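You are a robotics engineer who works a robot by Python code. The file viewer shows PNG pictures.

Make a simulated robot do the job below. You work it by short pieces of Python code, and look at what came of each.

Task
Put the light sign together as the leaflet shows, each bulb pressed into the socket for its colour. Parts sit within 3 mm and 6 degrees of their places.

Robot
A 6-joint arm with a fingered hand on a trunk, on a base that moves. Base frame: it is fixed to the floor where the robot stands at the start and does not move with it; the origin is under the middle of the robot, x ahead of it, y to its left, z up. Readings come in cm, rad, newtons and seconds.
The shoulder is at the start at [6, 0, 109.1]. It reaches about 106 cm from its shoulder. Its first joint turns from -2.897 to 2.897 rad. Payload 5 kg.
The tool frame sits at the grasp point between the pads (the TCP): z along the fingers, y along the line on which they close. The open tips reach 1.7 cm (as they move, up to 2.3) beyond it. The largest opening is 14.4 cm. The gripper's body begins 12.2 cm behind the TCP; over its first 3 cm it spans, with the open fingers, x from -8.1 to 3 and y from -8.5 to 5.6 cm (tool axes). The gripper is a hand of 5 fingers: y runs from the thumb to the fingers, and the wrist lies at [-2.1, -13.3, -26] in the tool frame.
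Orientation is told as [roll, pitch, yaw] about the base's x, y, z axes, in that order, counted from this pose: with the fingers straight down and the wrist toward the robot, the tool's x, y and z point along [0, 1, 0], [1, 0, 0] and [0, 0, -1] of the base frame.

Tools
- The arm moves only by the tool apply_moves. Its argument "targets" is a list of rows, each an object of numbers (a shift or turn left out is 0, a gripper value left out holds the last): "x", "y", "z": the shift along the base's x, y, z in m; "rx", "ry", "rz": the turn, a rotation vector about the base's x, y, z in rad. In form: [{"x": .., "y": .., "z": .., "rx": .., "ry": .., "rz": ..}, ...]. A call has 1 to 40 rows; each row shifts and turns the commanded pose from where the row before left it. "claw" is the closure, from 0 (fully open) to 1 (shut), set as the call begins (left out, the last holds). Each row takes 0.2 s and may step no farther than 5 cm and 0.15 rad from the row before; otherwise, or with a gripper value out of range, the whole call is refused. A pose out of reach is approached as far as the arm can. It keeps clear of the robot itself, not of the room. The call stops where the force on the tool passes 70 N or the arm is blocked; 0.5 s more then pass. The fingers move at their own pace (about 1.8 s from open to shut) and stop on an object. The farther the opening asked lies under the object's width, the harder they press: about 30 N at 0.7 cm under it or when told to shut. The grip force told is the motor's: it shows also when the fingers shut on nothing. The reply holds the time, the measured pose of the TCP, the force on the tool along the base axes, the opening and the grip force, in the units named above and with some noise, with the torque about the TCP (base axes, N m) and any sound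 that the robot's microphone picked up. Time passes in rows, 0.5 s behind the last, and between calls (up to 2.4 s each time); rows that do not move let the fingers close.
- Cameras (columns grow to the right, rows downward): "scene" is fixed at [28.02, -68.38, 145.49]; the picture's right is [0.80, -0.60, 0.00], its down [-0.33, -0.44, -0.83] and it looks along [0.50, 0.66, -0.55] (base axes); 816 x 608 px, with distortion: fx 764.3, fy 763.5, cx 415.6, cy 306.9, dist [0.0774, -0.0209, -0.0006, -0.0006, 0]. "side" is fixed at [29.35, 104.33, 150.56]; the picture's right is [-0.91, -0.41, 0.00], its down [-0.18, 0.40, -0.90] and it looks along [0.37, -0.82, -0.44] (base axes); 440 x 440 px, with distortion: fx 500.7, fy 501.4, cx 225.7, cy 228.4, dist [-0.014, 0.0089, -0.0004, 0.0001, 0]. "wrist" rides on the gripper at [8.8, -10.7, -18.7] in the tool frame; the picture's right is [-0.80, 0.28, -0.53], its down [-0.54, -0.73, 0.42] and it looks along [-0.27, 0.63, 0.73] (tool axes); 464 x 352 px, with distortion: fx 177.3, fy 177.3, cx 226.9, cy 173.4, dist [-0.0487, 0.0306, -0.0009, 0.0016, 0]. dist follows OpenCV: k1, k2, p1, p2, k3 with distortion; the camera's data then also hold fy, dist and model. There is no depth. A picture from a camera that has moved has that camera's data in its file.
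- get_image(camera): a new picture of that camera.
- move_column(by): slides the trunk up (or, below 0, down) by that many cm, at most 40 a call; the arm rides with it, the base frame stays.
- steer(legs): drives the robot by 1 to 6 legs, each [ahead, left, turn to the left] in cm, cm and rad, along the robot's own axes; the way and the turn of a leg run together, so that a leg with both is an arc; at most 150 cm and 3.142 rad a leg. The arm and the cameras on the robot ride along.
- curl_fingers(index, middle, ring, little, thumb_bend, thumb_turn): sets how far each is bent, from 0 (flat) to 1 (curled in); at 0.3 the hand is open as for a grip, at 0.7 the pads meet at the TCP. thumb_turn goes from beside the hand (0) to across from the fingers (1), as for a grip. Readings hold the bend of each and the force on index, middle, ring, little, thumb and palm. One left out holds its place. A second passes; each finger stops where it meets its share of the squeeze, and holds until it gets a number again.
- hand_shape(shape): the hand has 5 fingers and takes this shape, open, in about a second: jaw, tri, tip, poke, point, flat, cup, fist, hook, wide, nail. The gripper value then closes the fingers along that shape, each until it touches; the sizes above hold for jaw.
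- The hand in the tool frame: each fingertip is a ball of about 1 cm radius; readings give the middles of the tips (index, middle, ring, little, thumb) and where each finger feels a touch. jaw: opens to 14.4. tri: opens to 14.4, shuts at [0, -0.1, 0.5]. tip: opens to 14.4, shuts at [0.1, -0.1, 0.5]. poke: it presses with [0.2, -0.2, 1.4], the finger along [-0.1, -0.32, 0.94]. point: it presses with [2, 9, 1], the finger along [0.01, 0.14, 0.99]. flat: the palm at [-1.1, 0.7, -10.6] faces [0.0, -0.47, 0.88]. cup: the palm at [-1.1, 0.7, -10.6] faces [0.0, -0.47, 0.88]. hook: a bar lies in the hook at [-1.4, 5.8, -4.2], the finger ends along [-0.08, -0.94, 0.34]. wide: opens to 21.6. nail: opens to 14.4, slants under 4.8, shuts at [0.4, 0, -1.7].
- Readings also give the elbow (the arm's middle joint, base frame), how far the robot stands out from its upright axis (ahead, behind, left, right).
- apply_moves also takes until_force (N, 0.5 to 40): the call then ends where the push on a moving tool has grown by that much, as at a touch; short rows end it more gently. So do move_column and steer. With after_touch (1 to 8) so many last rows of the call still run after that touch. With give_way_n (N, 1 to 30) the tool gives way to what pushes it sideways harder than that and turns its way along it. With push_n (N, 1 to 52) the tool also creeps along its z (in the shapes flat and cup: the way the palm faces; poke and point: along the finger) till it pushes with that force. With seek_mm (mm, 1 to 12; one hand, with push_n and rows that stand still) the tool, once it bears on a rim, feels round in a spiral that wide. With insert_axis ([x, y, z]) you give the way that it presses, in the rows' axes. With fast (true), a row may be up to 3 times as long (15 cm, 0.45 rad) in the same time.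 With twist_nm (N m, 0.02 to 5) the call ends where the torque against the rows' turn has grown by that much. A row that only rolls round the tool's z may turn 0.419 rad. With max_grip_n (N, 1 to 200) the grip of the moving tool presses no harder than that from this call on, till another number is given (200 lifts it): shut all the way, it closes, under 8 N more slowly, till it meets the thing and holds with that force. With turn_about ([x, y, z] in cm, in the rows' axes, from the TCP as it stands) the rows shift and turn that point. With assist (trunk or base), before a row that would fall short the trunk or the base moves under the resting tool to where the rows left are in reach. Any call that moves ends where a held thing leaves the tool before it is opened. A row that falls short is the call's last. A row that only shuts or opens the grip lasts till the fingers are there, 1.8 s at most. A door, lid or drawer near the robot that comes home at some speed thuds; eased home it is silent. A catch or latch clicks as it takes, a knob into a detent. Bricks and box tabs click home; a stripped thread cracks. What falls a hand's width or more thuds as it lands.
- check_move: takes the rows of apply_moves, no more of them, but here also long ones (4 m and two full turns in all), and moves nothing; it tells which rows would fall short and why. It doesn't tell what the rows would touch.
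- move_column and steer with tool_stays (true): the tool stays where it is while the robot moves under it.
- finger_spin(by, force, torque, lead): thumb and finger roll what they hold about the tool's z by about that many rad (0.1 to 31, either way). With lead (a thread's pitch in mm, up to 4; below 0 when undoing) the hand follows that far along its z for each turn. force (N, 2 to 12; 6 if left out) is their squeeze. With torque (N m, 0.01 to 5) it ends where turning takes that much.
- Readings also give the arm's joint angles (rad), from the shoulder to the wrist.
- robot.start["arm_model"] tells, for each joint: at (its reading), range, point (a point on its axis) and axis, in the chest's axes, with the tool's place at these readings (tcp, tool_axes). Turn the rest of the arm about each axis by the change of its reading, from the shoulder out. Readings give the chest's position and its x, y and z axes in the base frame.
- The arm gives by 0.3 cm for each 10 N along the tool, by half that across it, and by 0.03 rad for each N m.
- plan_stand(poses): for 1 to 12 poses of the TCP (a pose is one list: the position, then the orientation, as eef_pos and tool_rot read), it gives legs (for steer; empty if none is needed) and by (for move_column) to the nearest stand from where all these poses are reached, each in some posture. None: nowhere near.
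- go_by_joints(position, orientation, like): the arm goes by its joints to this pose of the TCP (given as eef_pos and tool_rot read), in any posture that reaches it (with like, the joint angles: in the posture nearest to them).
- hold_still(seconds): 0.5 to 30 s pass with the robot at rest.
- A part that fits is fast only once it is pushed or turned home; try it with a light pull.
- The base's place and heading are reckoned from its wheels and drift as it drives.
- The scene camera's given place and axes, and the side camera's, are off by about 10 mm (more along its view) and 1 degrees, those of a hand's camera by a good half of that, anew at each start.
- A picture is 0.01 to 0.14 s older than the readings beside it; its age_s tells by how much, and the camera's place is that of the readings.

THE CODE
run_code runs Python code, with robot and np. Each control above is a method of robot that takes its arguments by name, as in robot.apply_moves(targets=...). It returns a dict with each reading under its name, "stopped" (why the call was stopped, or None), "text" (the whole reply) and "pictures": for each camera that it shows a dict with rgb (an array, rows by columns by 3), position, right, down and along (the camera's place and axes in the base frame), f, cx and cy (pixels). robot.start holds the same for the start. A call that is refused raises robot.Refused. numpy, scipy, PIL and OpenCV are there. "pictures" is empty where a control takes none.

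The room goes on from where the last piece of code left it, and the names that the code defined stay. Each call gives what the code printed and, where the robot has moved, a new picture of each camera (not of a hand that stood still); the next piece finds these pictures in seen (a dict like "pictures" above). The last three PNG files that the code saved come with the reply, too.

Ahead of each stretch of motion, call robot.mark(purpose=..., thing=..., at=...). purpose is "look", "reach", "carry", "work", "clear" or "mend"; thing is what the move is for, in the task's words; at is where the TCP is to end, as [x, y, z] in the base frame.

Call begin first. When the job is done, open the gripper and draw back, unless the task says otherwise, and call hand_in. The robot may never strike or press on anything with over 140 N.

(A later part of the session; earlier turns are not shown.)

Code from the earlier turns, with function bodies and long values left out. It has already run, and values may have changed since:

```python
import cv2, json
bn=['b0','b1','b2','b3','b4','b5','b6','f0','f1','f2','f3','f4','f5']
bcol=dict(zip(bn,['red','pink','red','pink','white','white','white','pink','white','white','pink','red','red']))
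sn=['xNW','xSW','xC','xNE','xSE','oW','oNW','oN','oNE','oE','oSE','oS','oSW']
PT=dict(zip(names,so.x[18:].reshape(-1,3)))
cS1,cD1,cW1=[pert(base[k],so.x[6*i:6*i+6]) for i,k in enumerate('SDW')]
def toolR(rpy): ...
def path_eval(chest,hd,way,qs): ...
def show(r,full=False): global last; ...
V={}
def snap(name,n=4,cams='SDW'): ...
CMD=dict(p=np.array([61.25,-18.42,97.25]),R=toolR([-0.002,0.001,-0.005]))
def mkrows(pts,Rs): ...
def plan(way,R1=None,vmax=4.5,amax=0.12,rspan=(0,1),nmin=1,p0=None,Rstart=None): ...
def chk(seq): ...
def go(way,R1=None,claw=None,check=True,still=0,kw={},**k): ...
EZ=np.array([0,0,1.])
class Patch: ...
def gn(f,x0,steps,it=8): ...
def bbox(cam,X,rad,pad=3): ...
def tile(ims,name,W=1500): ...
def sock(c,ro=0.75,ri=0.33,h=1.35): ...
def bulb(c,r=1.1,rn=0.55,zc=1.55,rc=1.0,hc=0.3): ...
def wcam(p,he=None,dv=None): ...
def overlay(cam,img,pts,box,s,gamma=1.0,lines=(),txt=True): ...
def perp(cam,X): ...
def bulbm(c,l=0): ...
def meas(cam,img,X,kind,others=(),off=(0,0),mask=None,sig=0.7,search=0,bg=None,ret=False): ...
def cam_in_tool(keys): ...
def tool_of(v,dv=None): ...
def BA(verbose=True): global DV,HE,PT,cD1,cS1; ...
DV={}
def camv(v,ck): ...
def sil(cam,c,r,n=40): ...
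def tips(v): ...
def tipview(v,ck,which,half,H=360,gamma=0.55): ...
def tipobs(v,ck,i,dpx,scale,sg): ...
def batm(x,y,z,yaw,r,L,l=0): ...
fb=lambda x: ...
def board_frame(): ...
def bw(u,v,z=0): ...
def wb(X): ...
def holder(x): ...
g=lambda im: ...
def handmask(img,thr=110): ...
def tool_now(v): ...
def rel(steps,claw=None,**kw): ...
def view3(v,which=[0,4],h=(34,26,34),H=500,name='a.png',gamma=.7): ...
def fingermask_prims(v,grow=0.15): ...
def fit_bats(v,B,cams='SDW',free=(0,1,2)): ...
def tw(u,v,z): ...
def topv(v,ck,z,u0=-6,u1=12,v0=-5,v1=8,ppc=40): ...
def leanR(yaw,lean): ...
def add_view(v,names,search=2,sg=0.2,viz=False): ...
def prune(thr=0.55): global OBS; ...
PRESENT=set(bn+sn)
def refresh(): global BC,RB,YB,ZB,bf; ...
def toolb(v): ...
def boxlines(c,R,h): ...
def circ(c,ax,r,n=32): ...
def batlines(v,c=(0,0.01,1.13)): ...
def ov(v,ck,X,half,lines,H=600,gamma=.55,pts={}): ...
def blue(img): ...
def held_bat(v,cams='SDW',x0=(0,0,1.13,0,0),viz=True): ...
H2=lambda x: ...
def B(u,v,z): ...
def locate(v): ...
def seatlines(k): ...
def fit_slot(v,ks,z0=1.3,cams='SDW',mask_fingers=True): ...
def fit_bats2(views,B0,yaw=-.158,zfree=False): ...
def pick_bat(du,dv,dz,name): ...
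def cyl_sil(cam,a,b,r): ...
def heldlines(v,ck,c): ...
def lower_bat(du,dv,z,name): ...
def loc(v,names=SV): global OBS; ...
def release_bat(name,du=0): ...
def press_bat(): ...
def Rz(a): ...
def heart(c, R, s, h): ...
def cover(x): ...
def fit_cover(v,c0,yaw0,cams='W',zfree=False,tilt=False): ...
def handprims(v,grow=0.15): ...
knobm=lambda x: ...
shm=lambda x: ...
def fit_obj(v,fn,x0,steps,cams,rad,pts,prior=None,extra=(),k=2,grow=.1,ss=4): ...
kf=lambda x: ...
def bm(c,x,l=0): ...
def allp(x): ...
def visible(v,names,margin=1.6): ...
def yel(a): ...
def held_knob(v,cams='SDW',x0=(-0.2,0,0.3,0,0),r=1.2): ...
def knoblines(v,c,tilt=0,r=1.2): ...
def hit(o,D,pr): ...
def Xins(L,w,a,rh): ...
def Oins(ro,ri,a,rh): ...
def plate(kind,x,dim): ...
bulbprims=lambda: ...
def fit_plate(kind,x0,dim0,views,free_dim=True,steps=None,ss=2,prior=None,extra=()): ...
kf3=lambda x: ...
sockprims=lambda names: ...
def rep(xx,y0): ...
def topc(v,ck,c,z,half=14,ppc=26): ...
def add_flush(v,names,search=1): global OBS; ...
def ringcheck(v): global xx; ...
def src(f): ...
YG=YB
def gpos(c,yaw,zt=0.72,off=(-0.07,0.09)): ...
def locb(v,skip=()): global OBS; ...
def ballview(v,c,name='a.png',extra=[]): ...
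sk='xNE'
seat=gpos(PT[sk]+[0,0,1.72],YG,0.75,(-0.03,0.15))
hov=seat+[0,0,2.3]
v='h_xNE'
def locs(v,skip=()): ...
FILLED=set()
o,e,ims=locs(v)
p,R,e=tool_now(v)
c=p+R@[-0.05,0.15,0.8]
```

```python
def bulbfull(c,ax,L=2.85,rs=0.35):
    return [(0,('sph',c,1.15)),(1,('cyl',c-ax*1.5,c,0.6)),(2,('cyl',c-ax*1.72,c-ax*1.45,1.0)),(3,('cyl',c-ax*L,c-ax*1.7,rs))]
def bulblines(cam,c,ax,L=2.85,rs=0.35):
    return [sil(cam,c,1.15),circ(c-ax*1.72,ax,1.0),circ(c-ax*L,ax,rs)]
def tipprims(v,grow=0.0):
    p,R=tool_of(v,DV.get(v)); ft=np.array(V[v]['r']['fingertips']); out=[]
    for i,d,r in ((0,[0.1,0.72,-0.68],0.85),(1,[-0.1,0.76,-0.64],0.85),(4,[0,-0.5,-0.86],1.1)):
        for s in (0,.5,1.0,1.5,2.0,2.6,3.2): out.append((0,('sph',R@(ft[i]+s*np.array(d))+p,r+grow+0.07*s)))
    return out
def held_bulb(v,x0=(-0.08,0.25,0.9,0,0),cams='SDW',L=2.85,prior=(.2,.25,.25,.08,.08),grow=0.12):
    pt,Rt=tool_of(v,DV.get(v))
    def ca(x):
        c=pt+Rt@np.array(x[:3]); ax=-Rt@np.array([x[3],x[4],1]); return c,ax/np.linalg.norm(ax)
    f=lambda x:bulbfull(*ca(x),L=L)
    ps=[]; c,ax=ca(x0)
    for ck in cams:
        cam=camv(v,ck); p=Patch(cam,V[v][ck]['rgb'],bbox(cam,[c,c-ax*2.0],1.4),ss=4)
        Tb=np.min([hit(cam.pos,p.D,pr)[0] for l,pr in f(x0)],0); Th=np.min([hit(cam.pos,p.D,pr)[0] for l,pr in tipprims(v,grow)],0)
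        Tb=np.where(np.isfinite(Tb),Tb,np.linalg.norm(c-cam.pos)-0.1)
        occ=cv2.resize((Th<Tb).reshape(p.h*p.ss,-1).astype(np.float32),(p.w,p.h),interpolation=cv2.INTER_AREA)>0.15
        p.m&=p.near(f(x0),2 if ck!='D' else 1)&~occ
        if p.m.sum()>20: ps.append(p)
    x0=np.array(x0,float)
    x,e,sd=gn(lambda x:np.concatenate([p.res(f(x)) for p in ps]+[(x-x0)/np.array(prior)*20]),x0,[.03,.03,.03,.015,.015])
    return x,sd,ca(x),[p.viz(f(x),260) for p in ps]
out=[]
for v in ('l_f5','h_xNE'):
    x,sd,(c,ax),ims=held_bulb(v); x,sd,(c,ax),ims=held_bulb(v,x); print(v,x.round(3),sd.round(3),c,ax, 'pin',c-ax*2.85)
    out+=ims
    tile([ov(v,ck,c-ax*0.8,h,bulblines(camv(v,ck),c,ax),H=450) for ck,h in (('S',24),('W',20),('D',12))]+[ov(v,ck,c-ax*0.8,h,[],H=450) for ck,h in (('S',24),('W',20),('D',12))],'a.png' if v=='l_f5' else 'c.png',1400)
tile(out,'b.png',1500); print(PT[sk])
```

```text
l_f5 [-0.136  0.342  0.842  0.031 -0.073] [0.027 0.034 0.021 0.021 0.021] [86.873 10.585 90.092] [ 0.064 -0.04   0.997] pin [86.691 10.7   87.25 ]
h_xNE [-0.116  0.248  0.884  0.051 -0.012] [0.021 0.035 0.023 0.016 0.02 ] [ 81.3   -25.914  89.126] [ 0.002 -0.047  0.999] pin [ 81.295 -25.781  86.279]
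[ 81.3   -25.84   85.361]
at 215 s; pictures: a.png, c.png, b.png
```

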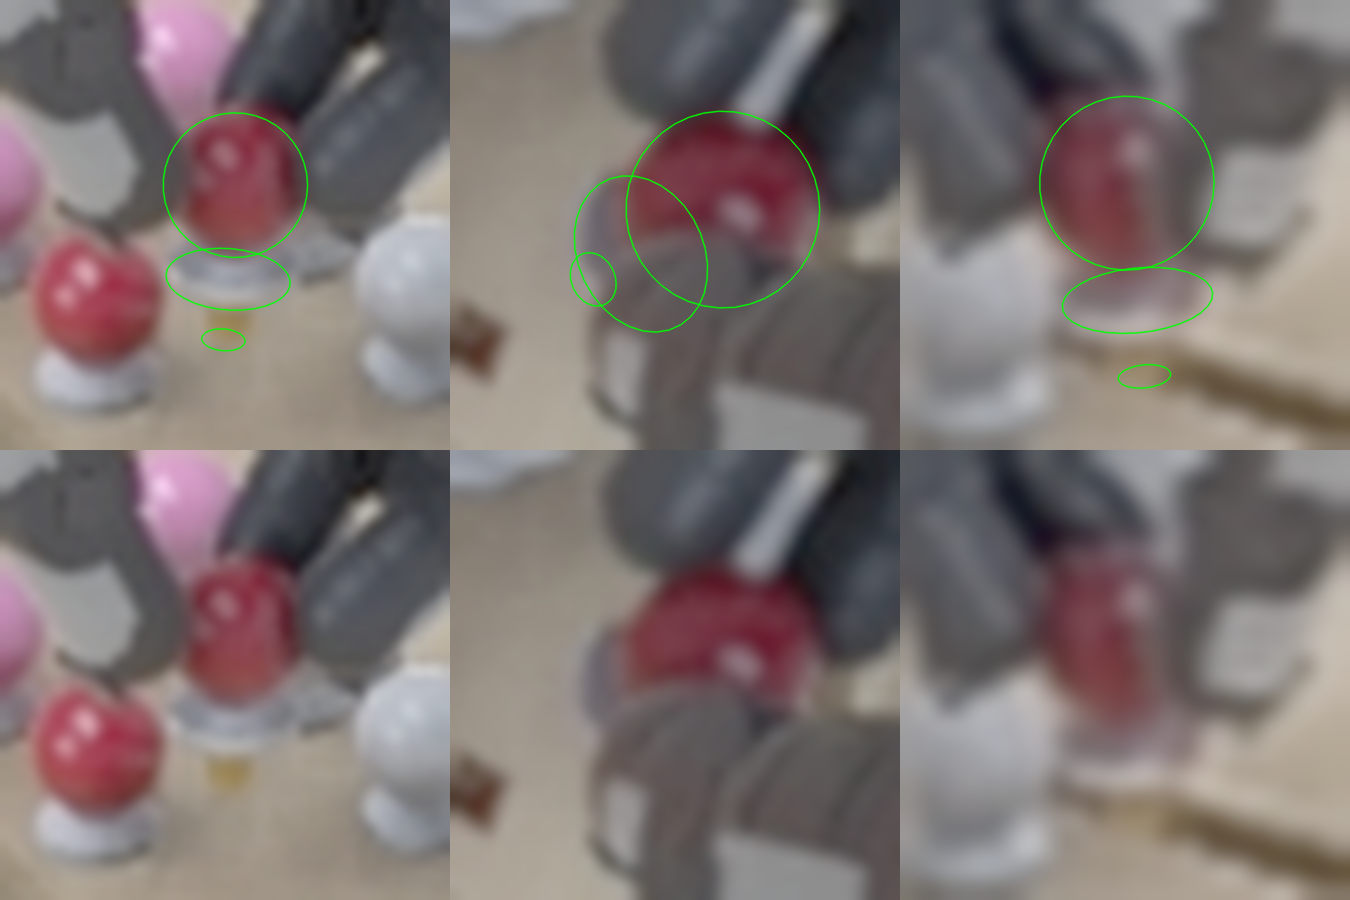

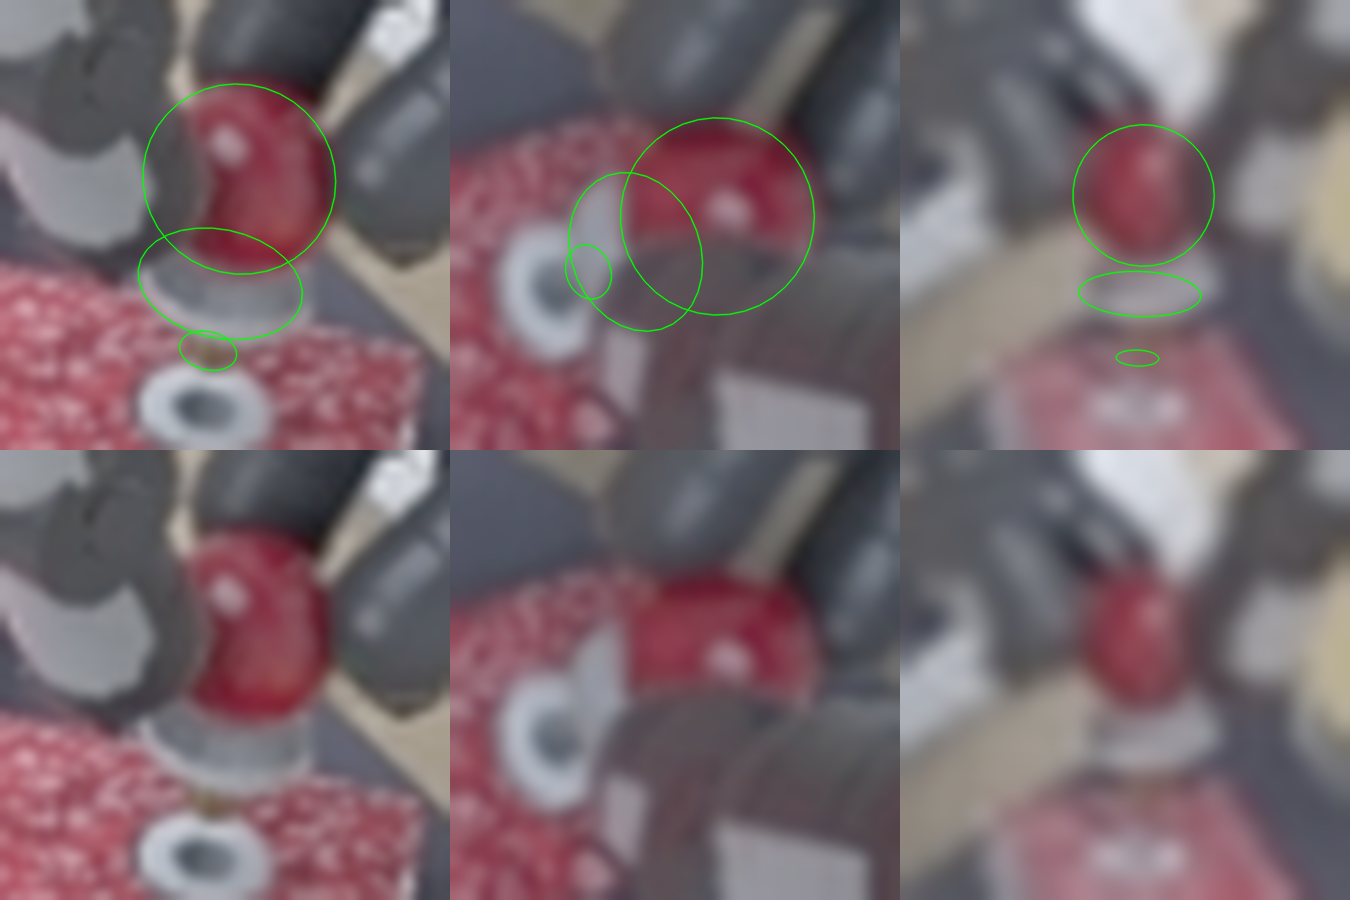

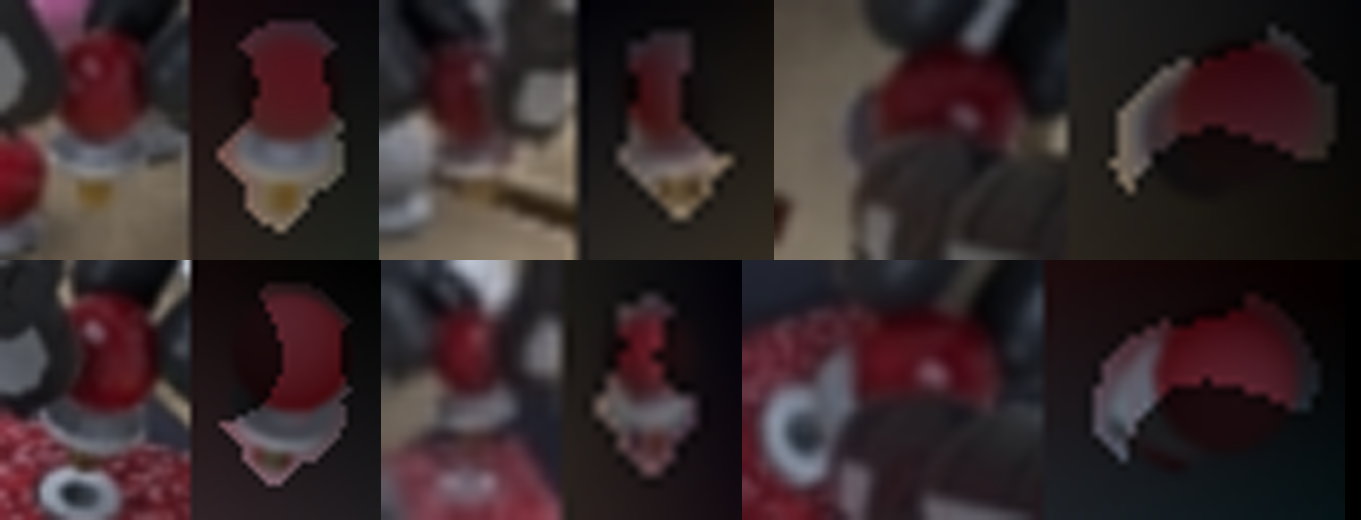

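```python
def bulbpar(c,ax,q,pin=True):
    rb,rn,rc,z0,z1,L,rs=q
    o=[(0,('sph',c,rb)),(1,('cyl',c-ax*z0,c,rn)),(2,('cyl',c-ax*z1,c-ax*z0,rc))]
    return o+([(3,('cyl',c-ax*L,c-ax*(z1-.02),rs))] if pin else [])
# shape from the rack bulbs (upright), in close wrist views and scene view
ps=[]
for v,ck,n in (('l_f5','S','b6'),('h_xNE','S','b6'),('h_xNE','S','f4'),('h_xNE','S','f0'),('g_f5','W','f1'),('g_f5','W','f2'),('g_f5','W','f3'),('g_f5','W','f4'),('g_f5','W','b1'),('g_f5','W','b2')):
    cam=camv(v,ck); c=PT[n]; p=Patch(cam,V[v][ck]['rgb'],bbox(cam,[c,c-EZ*1.2],1.4),ss=4); p.m&=p.near(bulbm(c),2)
    oth=[pr for m in bn if m!=n and m!='f5' for pr in bulbm(PT[m])]; p.m&=~p.near(oth,1)
    a,b=perp(cam,c); ps.append((p,c,a,b))
q=np.array([1.15,.62,1.05,1.45,1.72,2.7,.33]); offs=np.zeros((len(ps),2))
for it in range(3):
    for i,(p,c,a,b) in enumerate(ps):
        offs[i],e,sd=gn(lambda x:p.res(bulbpar(c+a*x[0]+b*x[1],EZ,q,False)),offs[i],[.2,.2],it=4)
    x,e,sd=gn(lambda x:np.concatenate([p.res(bulbpar(c+a*o[0]+b*o[1],EZ,np.r_[x,q[5:]],False)) for (p,c,a,b),o in zip(ps,offs)]),q[:5],[.03]*5,it=4); q[:5]=x
    print(q.round(3),e,sd.round(3))
print(offs.round(2))
tile([p.viz(bulbpar(c+a*o[0]+b*o[1],EZ,q,False),240) for (p,c,a,b),o in zip(ps,offs)],'a.png',1800)
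```

```text
[1.161 0.784 0.981 1.455 1.726 2.7   0.33 ] 6.72371262036449 [0.004 0.011 0.007 0.014 0.019]
[1.162 0.856 0.983 1.441 1.706 2.7   0.33 ] 6.56247945365643 [0.003 0.01  0.008 0.014 0.018]
[1.162 0.856 0.983 1.441 1.706 2.7   0.33 ] 6.53993662504807 [0.003 0.009 0.008 0.014 0.019]
[[ 0.77  0.23]
 [ 0.65  0.31]
 [-0.07  0.07]
 [-0.72  0.32]
 [-0.17 -0.07]
 [ 0.02 -0.44]
 [ 0.16  0.04]
 [-0.08  0.11]
 [ 0.02  0.89]
 [-0.12 -0.01]]
at 215 s; pictures: a.png
```

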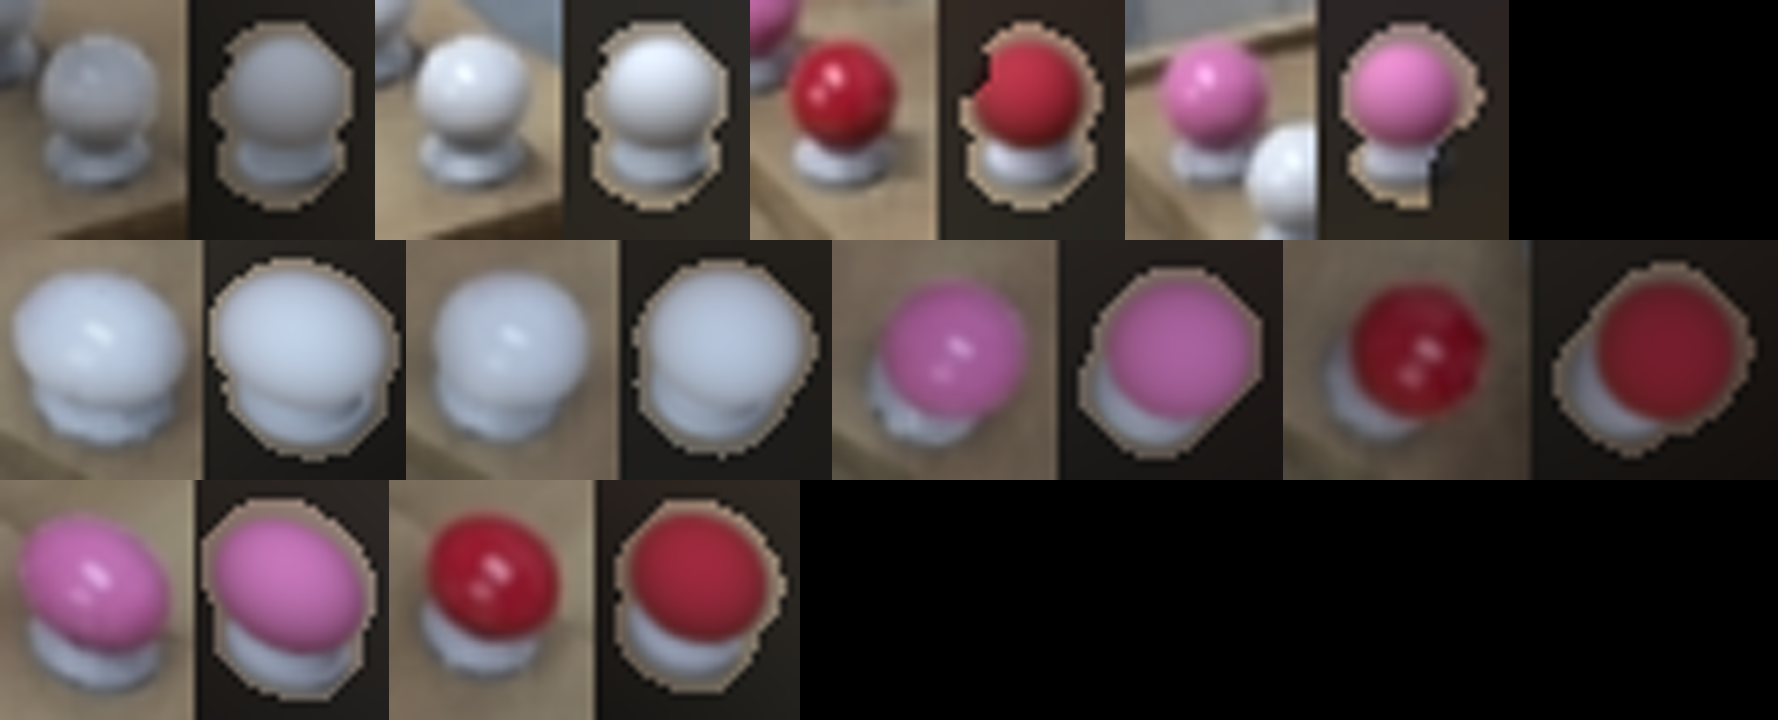

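```python
Q=[1.16,0.8,1.0,1.45,1.72,2.7,0.33]
def bulbfull(c,ax,L=2.7,rs=0.33): return bulbpar(c,ax,Q[:5]+[L,rs])
for L_ in (2.55,2.7,2.85):
  for v in ('l_f5','h_xNE'):
    x,sd,(c,ax),ims=held_bulb(v,L=L_); x,sd,(c,ax),ims=held_bulb(v,x,L=L_); print(L_,v,x.round(3),sd.round(3),c.round(3), 'pin',(c-ax*L_).round(3))
v='l_f5'; x,sd,(c,ax),ims=held_bulb(v,L=2.7)
p=Patch(cS1,V[v]['S']['rgb'],bbox(cS1,[c-ax*2.4],1.0),ss=6); p.m&=p.near([bulbfull(c,ax)[3]],2)
a,b=perp(cS1,c)
xx,e,sd=gn(lambda y:p.res(bulbfull(c+a*y[2]+b*y[3],ax,y[0],y[1])),[2.7,.33,0,0],[.04,.02,.2,.2]); print(xx,sd)
v='h_xNE'; x,sd,(c,ax),ims=held_bulb(v,L=2.7); x,sd,(c,ax),ims=held_bulb(v,x,L=2.7)
tile(ims+[p.viz(bulbfull(c,ax),200)]*0+[ov(v,ck,c-ax*0.8,h,bulblines(camv(v,ck),c,ax,2.7,.33)+[np.array([PT[sk],PT[sk]+EZ*3.8])],H=450) for ck,h in (('S',24),('W',20),('D',12))],'a.png',1400)
```

```text
2.55 l_f5 [-0.164  0.315  0.88   0.02  -0.043] [0.026 0.042 0.025 0.023 0.026] [86.842 10.562 90.054] pin [86.75  10.625 87.506]
2.55 h_xNE [-0.089  0.283  0.936  0.006 -0.024] [0.02  0.031 0.02  0.018 0.023] [ 81.338 -25.893  89.074] pin [ 81.283 -25.881  86.525]
2.7 l_f5 [-0.18   0.315  0.87   0.022 -0.043] [0.025 0.034 0.023 0.02  0.023] [86.839 10.546 90.064] pin [86.74  10.618 87.367]
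2.7 h_xNE [-0.091  0.255  0.912  0.001 -0.007] [0.02  0.031 0.021 0.019 0.021] [ 81.311 -25.89   89.097] pin [ 81.297 -25.898  86.397]
2.85 l_f5 [-0.178  0.294  0.865  0.021 -0.041] [0.023 0.032 0.024 0.019 0.019] [86.818 10.552 90.069] pin [86.72  10.623 87.222]
2.85 h_xNE [-0.122  0.233  0.877  0.048 -0.007] [0.02  0.029 0.021 0.016 0.017] [ 81.284 -25.917  89.133] pin [ 81.291 -25.794  86.286]
[ 2.582  0.404 -0.081  0.05 ] [0.057 0.068 0.192 0.117]
at 215 s; pictures: a.png
```

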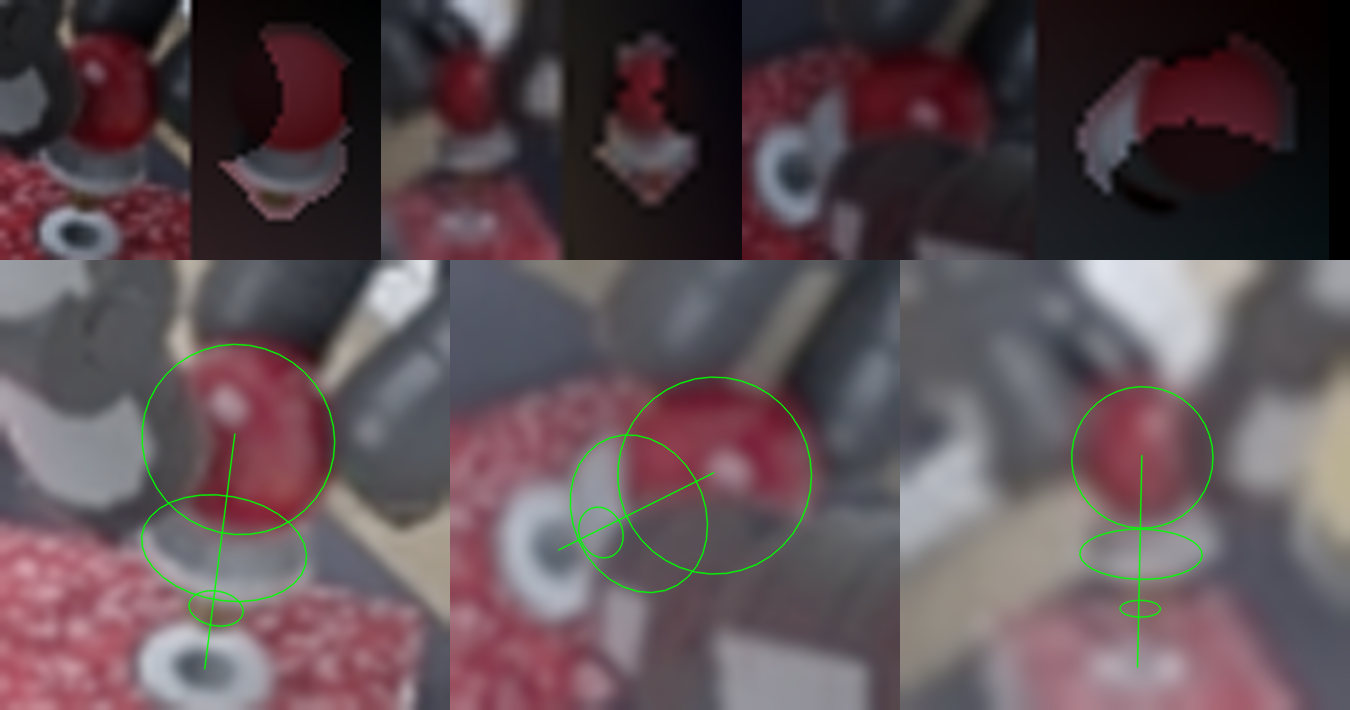

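```python
Q[5:]=[2.6,0.37]
def bulbfull(c,ax,L=2.6,rs=0.37): return bulbpar(c,ax,Q[:5]+[L,rs])
z_h=last['eef_pos'][2]
r=rel([[0.01,0.03,-.4],[0,0.01,-.4],[0,0,-.25],[0,0,-.2],[0,0,-.2],[0,0,-.2],[0,0,-.2],[0,0,-.2]],until_force=4)
print(z_h-last['eef_pos'][2])
snap('i_xNE',6); v='i_xNE'
o,e,ims=locs(v,[sk]); print(o,e); p,R,e=tool_now(v); print(p,e)
x,sd,(c,ax),ims=held_bulb(v,x,L=2.6); print(x.round(3),'ball over socket',(c-PT[sk]).round(2),'pin',(c-ax*2.6-PT[sk]).round(2))
def seatview(v,sk,c,ax,name='a.png'):
    tile([ov(v,ck,c-ax*0.8,h,bulblines(camv(v,ck),c,ax,2.6,.37)+[circ(PT[sk],EZ,.8)],H=400) for ck,h in (('S',26),('W',22),('D',13))]+[ov(v,ck,c-ax*0.8,h,[],H=400) for ck,h in (('S',26),('W',22),('D',13))],name,1250)
seatview(v,sk,c,ax)
```

```text
t:217.2 | eef_pos:[81.27, -25.61, 88.51] | tool_rot:[-0.004, -0.005, -0.174] | wrist_force:[0.6, -0.3, -1.4] | wrist_torque:[0.0, 0.01, -0.01] | grip_width:1.58 | finger_force:17.9 | stop: stopped in row 8: the force on the tool changed by as much as was asked; the commanded pose now lies on the row's line, as far along as the tool got
   idx [1.24, 1.51, 0.47] th [-0.03, -1.53, 0.33] ff [8.0, 11.2, 0.0, 0.0, 13.0, 0.0] touch: [[0.62, 1.09, 0.5], [-0.82, 1.1, 0.69], -, -, [-0.17, -0.87, 0.6]] joints allow a turn about the tool's z of: [0.175, -1.571] stopped in row 8: the force on the tool changed by as much as was asked; the commanded pose now lies on the row's line, as far along as the tool got
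1.4799999999999898
['xNW', 'xSW', 'xC', 'xSE', 'oSW'] 0.07541490053874908
[ 81.138 -25.651  88.524] [-0.006 -0.003 -0.175]
[-0.089  0.255  0.912  0.002 -0.006] ball over socket [0.07 0.05 2.25] pin [ 0.07  0.04 -0.35]
at 217 s; pictures: scene, wrist, side, a.png
```

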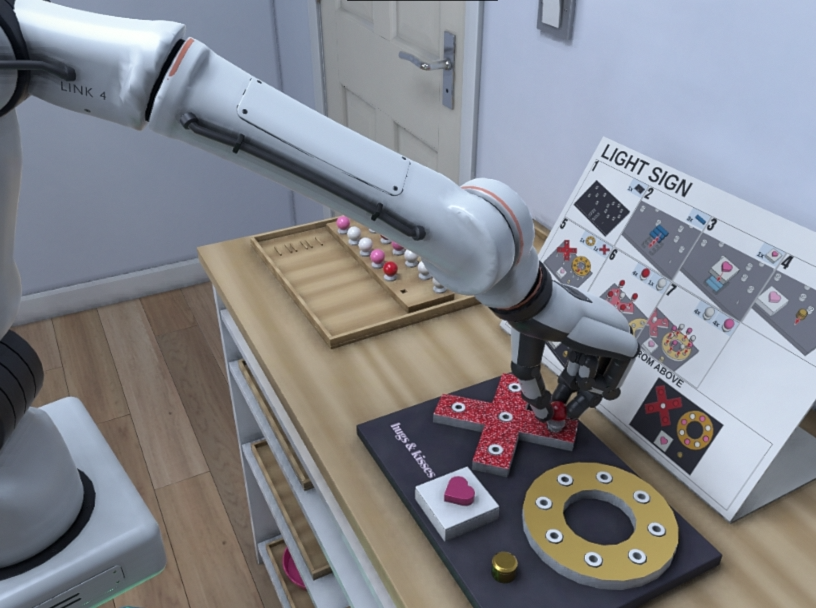

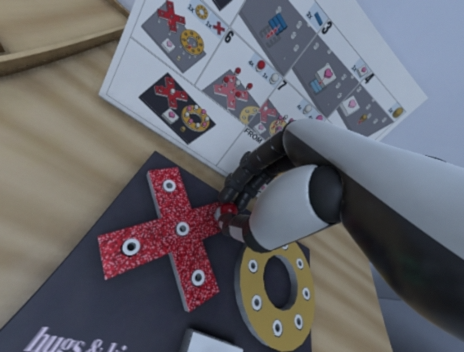

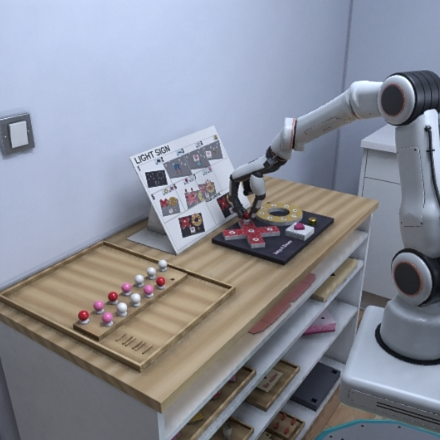

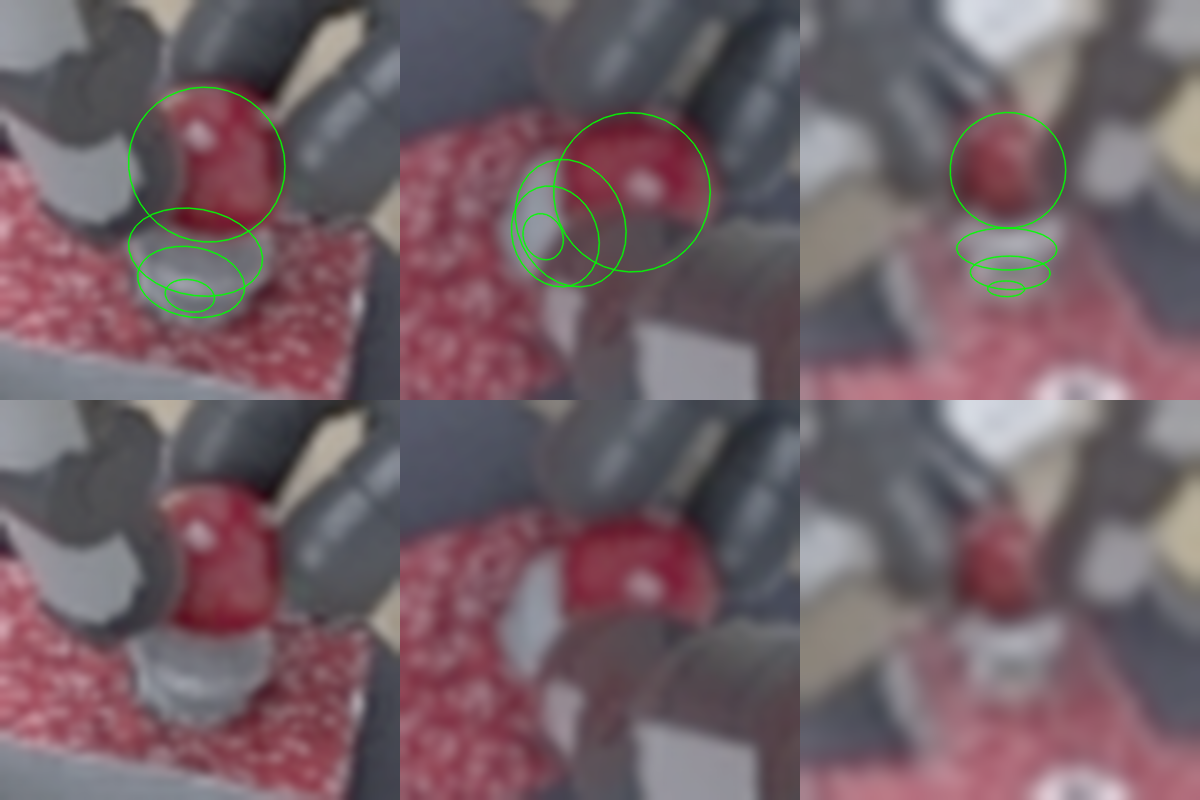

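```python
robot.mark(purpose='work',thing='red bulb',at=[float(t) for t in CMD['p']-[0,0,0.55]])
r=rel([[-0.02,-0.02,-.2]]+[[0,0,-.2]]*6,until_force=18,max_grip_n=24,claw=1)
print(last['text'])
snap('p_xNE',6); v='p_xNE'
o,e,ims=locs(v,[sk]); print(o,e); p,R,e=tool_now(v); print(p,e)
x,sd,(c,ax),ims=held_bulb(v,x+[0,0,-.1,0,0],L=1.75); print(x.round(3),'ball over socket',(c-PT[sk]).round(2))
seatview(v,sk,PT[sk]+[0,0,1.72],EZ)
```

```text
t:218.8 | eef_pos:[81.11, -25.68, 87.82] | tool_rot:[-0.003, -0.009, -0.177] | wrist_force:[-3.1, 1.1, 13.1] | wrist_torque:[0.04, 0.01, 0.01] | grip_width:1.5 | finger_force:24.0 | stop: None
   idx [1.24, 1.51, 0.47] th [-0.03, -1.53, 0.33] ff [14.2, 15.8, 0.0, 0.0, 24.8, 0.0] touch: [[0.68, 1.12, 0.57], [-0.78, 1.2, 0.6], -, -, [-0.13, -0.75, 0.55]] joints allow a turn about the tool's z of: [0.175, -1.571] heard: snap
t: 218.8
eef_pos: [81.11, -25.68, 87.82]
tool_rot: [-0.003, -0.009, -0.177]
wrist_force: [-3.1, 1.1, 13.1]
wrist_torque: [0.04, 0.01, 0.01]
grip_width: 1.5
finger_force: 24.0
shape: tri
bend: [0.68, 0.67, 1.0, 1.0, 0.66, 1.0]
finger forces: [14.2, 15.8, 0.0, 0.0, 24.8, 0.0]
fingertips: [[1.24, 1.51, 0.47], [-1.18, 1.7, 0.47], [-3.54, -0.63, -9.34], [-5.25, -0.75, -10.03], [-0.03, -1.53, 0.33]]
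touch: [[0.68, 1.12, 0.57], [-0.78, 1.2, 0.6], -, -, [-0.13, -0.75, 0.55]]
joint angles: [0.651, 0.232, 0.0, 1.857, 0.426, 0.613, -1.066]
elbow: [37.5, -2.56, 130.68]
joints allow a turn about the tool's z of: [0.175, -1.571]
trunk travel left (down, up): [-38.1, 20.9]
robot x, y, heading: [21.98, 5.0, -0.004]
stands out: [66.3, 31.9, 31.9, 39.6]
chest position: [22.16, 4.99, 97.09]
chest axes: [[1.0, -0.0042, 0.0], [0.0042, 1.0, 0.0], [0.0, 0.0, 1.0]]
heard: snap
['xNW', 'xSW', 'xC', 'xSE', 'oSW'] 0.08421955750179924
[ 81.15  -25.719  87.931] [-0.007 -0.009 -0.176]
[-0.088  0.211  0.813 -0.007  0.041] ball over socket [ 0.05 -0.01  1.76]
at 219 s; pictures: scene, wrist, side, a.png
```

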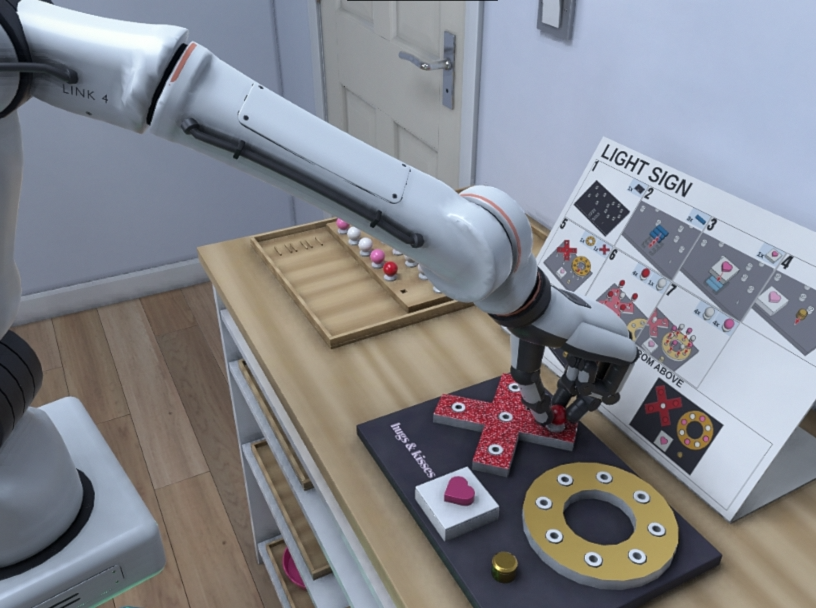

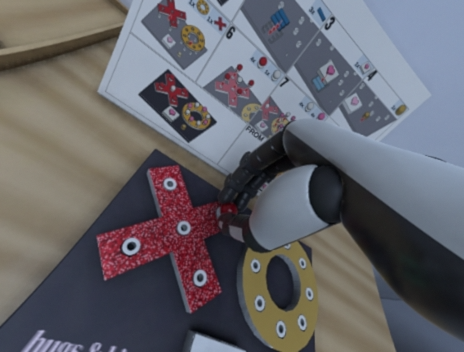

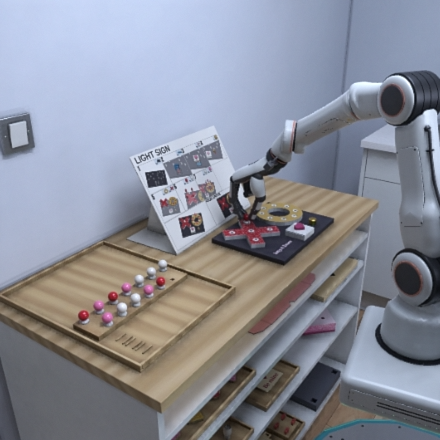

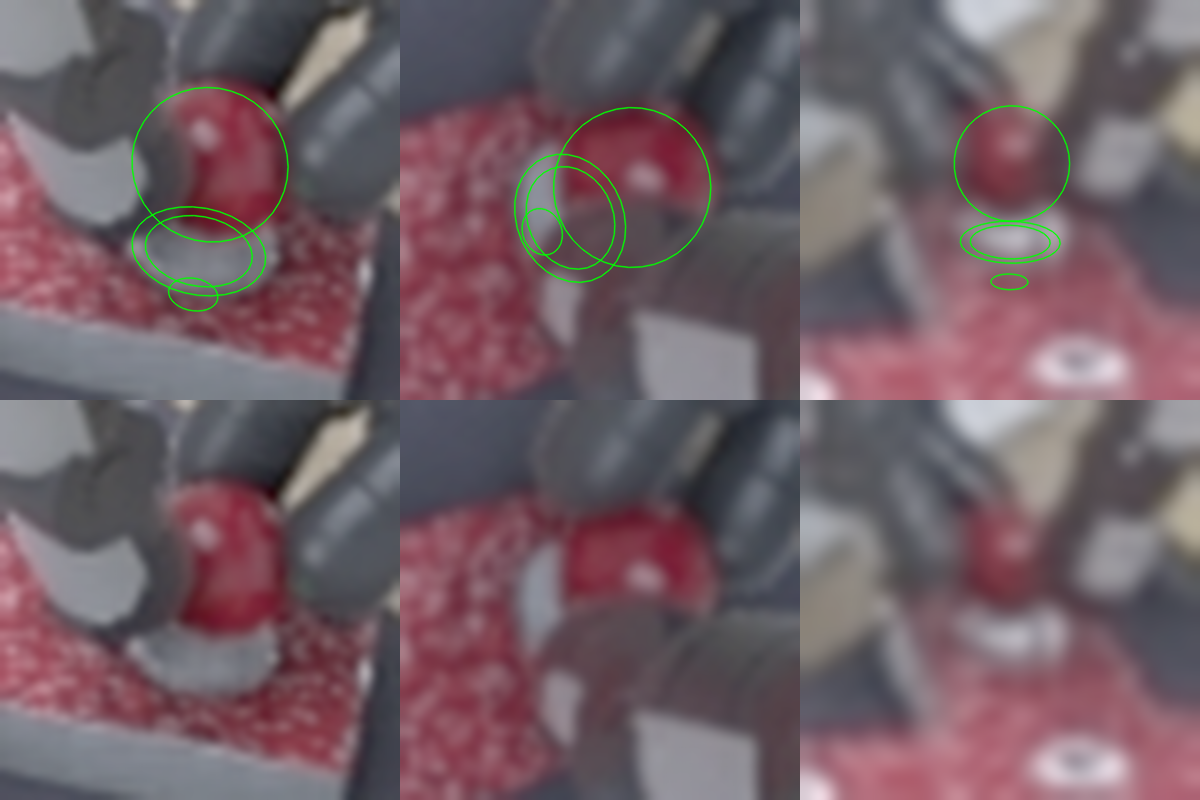

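```python
OFFT=(-0.08,0.2); ZT_=0.8
ST={}
def gp(c,yaw): return gpos(np.array(c),yaw,ZT_,OFFT)
def release_and_reach(n,psi,prev_col,w=3.1,wrel=None):
    yaw=YG+np.radians(psi); tg=gp(PT[n],yaw); hov=tg+[0,0,1.9]
    p0=CMD['p'].copy(); z1=90.6
    robot.mark(purpose='clear',thing=prev_col+' bulb',at=[float(p0[0]),float(p0[1]),z1])
    dz=z1-p0[2]-0.9
    rel([[0,0,.55],[0,0,.35],[0,0,dz*.45],[0,0,dz*.55]],claw=1-(wrel or w)/14.4)
    robot.mark(purpose='reach',thing=bcol[n]+' bulb',at=[float(t) for t in tg])
    p1=CMD['p']; d=hov-p1; d[2]=0; L=np.linalg.norm(d); u=d/L
    mid=p1+d*((-2-p1[1])/d[1]); mid[0]=min(mid[0],83.0); mid[2]=92.5
    way=[p1+u*2.0+[0,0,0.9],mid,np.r_[(hov-u*3.0)[:2],91.0],np.r_[(hov-u*0.35)[:2],hov[2]+1.2],hov]
    go(way,toolR([0,0,yaw]),claw=(1-w/14.4) if wrel else None,rspan=(0.08,0.85),kw=dict(max_grip_n=18))
    v='h_'+n; snap(v,5); ST.update(n=n,yaw=yaw,v=v)
    look_pick()
def look_pick():
    n,yaw,v=ST['n'],ST['yaw'],ST['v']
    try: print(locb(v,[n]))
    except Exception as ex: print('no locate',ex); DV.pop(v,None)
    oth=[pr for m in bn if m!=n and m in PRESENT for pr in bulbm(PT[m])]
    pt,Rt,e=tool_now(v)
    ps=[]; f=lambda x:bulbpar(np.array([x[0],x[1],85.71]),EZ,Q,False); x0=PT[n][:2].copy()
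    for ck in 'SDW':
        cam=camv(v,ck); p=Patch(cam,V[v][ck]['rgb'],bbox(cam,[PT[n],PT[n]-EZ],1.5),ss=4)
        To=np.min([hit(cam.pos,p.D,pr)[0] for l,pr in tipprims(v,0.15)+oth],0)
        occ=cv2.resize((To<np.linalg.norm(PT[n]-cam.pos)+6).reshape(p.h*p.ss,-1).astype(np.float32),(p.w,p.h),interpolation=cv2.INTER_AREA)>0.1
        p.m&=p.near(f(x0),2)&~occ
        if p.m.sum()>25: ps.append(p)
    x,er,sd=gn(lambda x:np.concatenate([p.res(f(x)) for p in ps]+[(x-x0)/.15*20]),x0,[.03,.03])
    c=np.array([x[0],x[1],85.71]); ST['c']=c; ST['d']=gp(c,yaw)-pt
    print('bulb',c.round(2),'vs map',(c-PT[n]).round(2),'sd',sd.round(3),'tool',pt.round(2),e.round(3),'move',ST['d'].round(2))
    tile([ov(v,ck,c,h,[sil(camv(v,ck),c,1.16)]+[sil(camv(v,ck),t,0.85) for t in tips(v)[[0,1,4]]],H=420) for ck,h in (('S',45),('W',40),('D',24))]+[p.viz(f(x),200) for p in ps],'a.png',1300)
FILLED.add('xNE'); DONE={'xNE':'f5'}
release_and_reach('b2',0,'red')
```

```text
t:220.1 | eef_pos:[81.02, -25.77, 90.64] | tool_rot:[-0.004, -0.004, -0.175] | wrist_force:[0.3, 0.1, 0.0] | wrist_torque:[0.01, 0.04, -0.01] | grip_width:2.97 | finger_force:0.0 | stop: None
   idx [1.22, 2.52, 0.64] th [-0.01, -2.64, 0.41] ff [0.1, 0.0, 0.0, 0.1, 0.0, 0.0] joints allow a turn about the tool's z of: [0.175, -1.571]
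t:223.9 | eef_pos:[93.79, 25.48, 88.32] | tool_rot:[0.002, 0.005, -0.179] | wrist_force:[0.1, 0.0, -0.3] | wrist_torque:[0.01, -0.04, 0.02] | grip_width:3.01 | finger_force:0.0 | stop: None
   idx [1.22, 2.52, 0.64] th [-0.01, -2.64, 0.41] ff [0.0, 0.0, 0.0, 0.1, 0.1, 0.0] joints allow a turn about the tool's z of: [1.571, -0.349]
(['b0', 'b1', 'f0', 'f1'], np.float64(0.41536389114700123))
bulb [94.06 25.55 85.71] vs map [-0.02  0.05  0.  ] sd [0.012 0.013] tool [93.77 25.55 88.32] [ 0.     0.007 -0.178] move [ 0.11  0.11 -1.81]
at 224 s; pictures: scene, wrist, side, a.png
```

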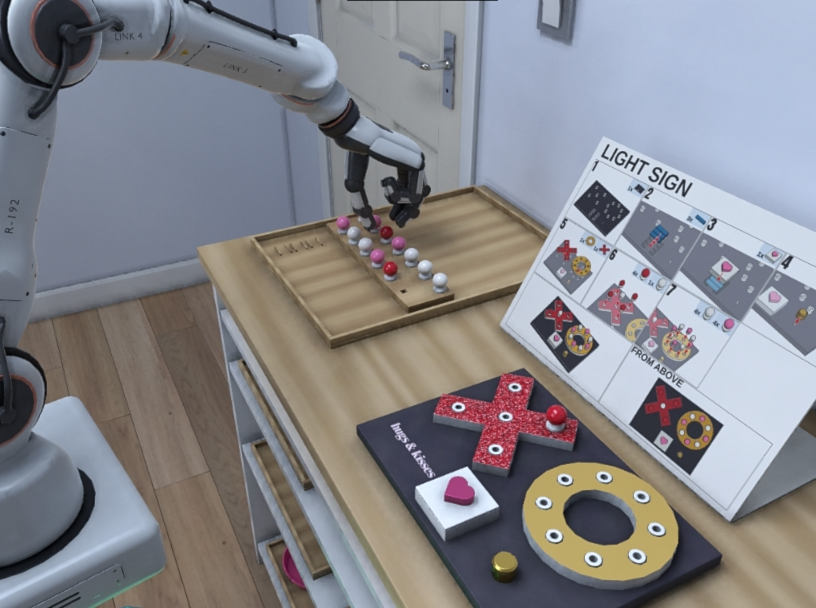

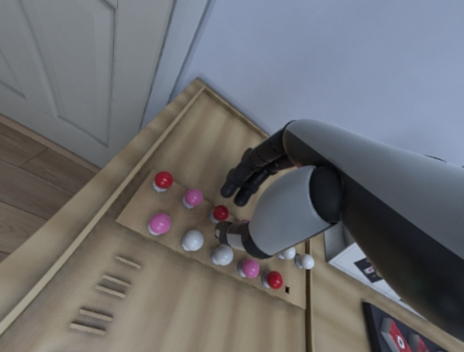

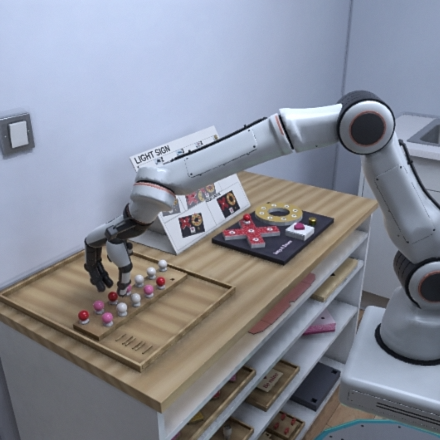

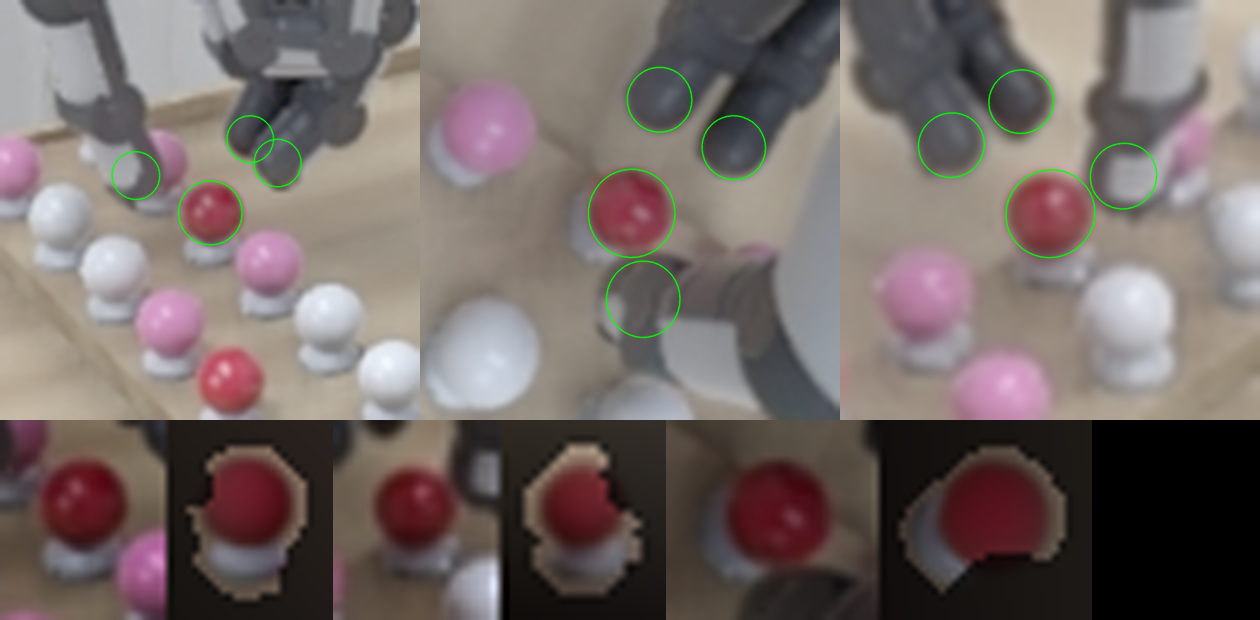

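```python
XH=np.array([-0.09,0.26,0.9,0,0])
def pick(k=0.55):
    n,yaw,v=ST['n'],ST['yaw'],ST['v']; pt=tool_now(v)[0]
    d=(gp(ST['c'],yaw)-CMD['p'])+k*(CMD['p']-pt)
    h=np.array([d[0],d[1],0]); z=np.array([0,0,d[2]])
    r=rel([h*.6+z*.25,h*.4+z*.35,z*.25,z*.15],until_force=4)
    if r['stopped']: return False
    r=rel([[0,0,0]],claw=1,max_grip_n=18)
    ff=r['finger forces']
    ST['grip']=r
    return min(ff[0],ff[1],ff[4])>1.5 and r['grip_width']>1.2
def carry(sk,psi,over=True):
    n=ST['n']; yaw=YG+np.radians(psi); seat=gpos(PT[sk]+[0,0,1.72],yaw,XH[2],XH[:2]); hov=seat+[0,0,2.0]
    robot.mark(purpose='carry',thing=bcol[n]+' bulb',at=[float(t) for t in seat])
    r=rel([[0,0,.35],[0,0,.7],[0,0,1.1],[0,0,1.5]],until_force=8)
    if r['stopped']: return False
    PRESENT.discard(n)
    p1=CMD['p']; d=hov-p1; d[2]=0; u=d/np.linalg.norm(d)
    mid=p1+d*((-2-p1[1])/d[1]); mid[0]=min(mid[0],83.0); mid[2]=94
    way=[p1+u*1.5+[0,0,1.4],mid,np.r_[(hov-u*3.5)[:2],93.2],np.r_[(hov-u*0.4)[:2],hov[2]+1.6],hov]
    go(way,toolR([0,0,yaw]),rspan=(0.08,0.85))
    v='h_'+sk; snap(v,6); ST.update(sk=sk,v=v,yaw=yaw)
    look_held(); return True
def look_held(cams='SDW',x0=None):
    v,sk=ST['v'],ST['sk']
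    o,e,ims=locs(v,[sk]); print(o,e)
    p,R,eu=tool_now(v)
    x0=XH if x0 is None else np.array(x0,float)
    x,sd,(c,ax),ims=held_bulb(v,x0,L=2.6,cams=cams); x,sd,(c,ax),ims=held_bulb(v,x,L=2.6,cams=cams)
    ST.update(x=x,c=c,ax=ax,pin=c-ax*2.6,pt=p)
    print('tool',p.round(2),'CMD',CMD['p'].round(2),'x',x.round(3),'sd',sd.round(3)); print('ball-socket',(c-PT[sk]).round(2),'pin-socket',(ST['pin']-PT[sk]).round(2))
    tile([ov(v,ck,c-ax*1.3,h,bulblines(camv(v,ck),c,ax,2.6,.37)+[np.array([PT[sk],PT[sk]+EZ*3.8])],H=400) for ck,h in (('S',28),('W',24),('D',14))]+[ov(v,ck,c-ax*1.3,h,[],H=400) for ck,h in (('S',28),('W',24),('D',14))]+[cv2.resize(i,None,fx=.75,fy=.75) for i in ims],'a.png',1250)
ok=pick(); print(ok)
if ok: carry('xSE',0)
```

```text
t:225.4 | eef_pos:[93.75, 25.52, 86.68] | tool_rot:[0.0, 0.005, -0.179] | wrist_force:[-0.7, -0.3, -0.5] | wrist_torque:[0.01, 0.01, -0.01] | grip_width:3.01 | finger_force:0.0 | stop: None
   idx [1.22, 2.52, 0.64] th [-0.01, -2.64, 0.41] ff [0.0, 0.0, 0.1, 0.1, 0.1, 0.1] joints allow a turn about the tool's z of: [1.571, -0.349]
t:226.5 | eef_pos:[93.76, 25.51, 86.67] | tool_rot:[0.0, 0.005, -0.179] | wrist_force:[-0.2, 0.6, -0.7] | wrist_torque:[-0.02, -0.01, -0.01] | grip_width:1.43 | finger_force:12.8 | stop: None
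   idx [1.36, 1.53, 0.6] th [-0.02, -1.69, 0.47] ff [6.3, 5.7, 0.0, 0.0, 12.4, 0.0] mean force: [0.31, -0.13, 0.14] touch: [[0.75, 1.02, 0.81], [-0.81, 1.06, 0.79], -, -, [-0.12, -0.92, 0.57]] joints allow a turn about the tool's z of: [1.571, -0.349]
True
t:228.4 | eef_pos:[93.79, 25.59, 90.39] | tool_rot:[0.0, 0.005, -0.179] | wrist_force:[0.2, 0.0, 0.0] | wrist_torque:[0.01, 0.0, 0.0] | grip_width:1.34 | finger_force:12.4 | stop: None
   idx [1.13, 1.63, 0.61] th [-0.02, -1.69, 0.47] ff [6.4, 6.1, 0.0, 0.0, 10.1, 0.0] touch: [[0.67, 1.06, 0.79], [-0.76, 1.08, 0.7], -, -, [-0.14, -0.93, 0.61]] joints allow a turn about the tool's z of: [1.396, -2.094]
t:232.6 | eef_pos:[72.84, -24.38, 90.06] | tool_rot:[-0.002, 0.006, -0.174] | wrist_force:[0.6, 0.8, -0.2] | wrist_torque:[0.02, 0.0, 0.02] | grip_width:1.32 | finger_force:12.8 | stop: None
   idx [1.3, 1.58, 0.55] th [-0.02, -1.69, 0.47] ff [6.6, 5.8, 0.1, 0.1, 10.1, 0.0] touch: [[0.73, 0.98, 0.71], [-0.84, 1.07, 0.67], -, -, [-0.24, -0.96, 0.56]] joints allow a turn about the tool's z of: [0.175, -1.571]
['xNW', 'xSW', 'xC'] 0.06663621030988137
tool [ 72.8  -24.44  89.94] CMD [ 72.99 -24.3   89.98] x [-0.05   0.232  0.873  0.031  0.013] sd [0.02  0.034 0.023 0.021 0.021]
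ball-socket [-0.22 -0.09  3.71] pin-socket [-0.18 -0.01  1.11]
at 233 s; pictures: scene, wrist, side, a.png
```

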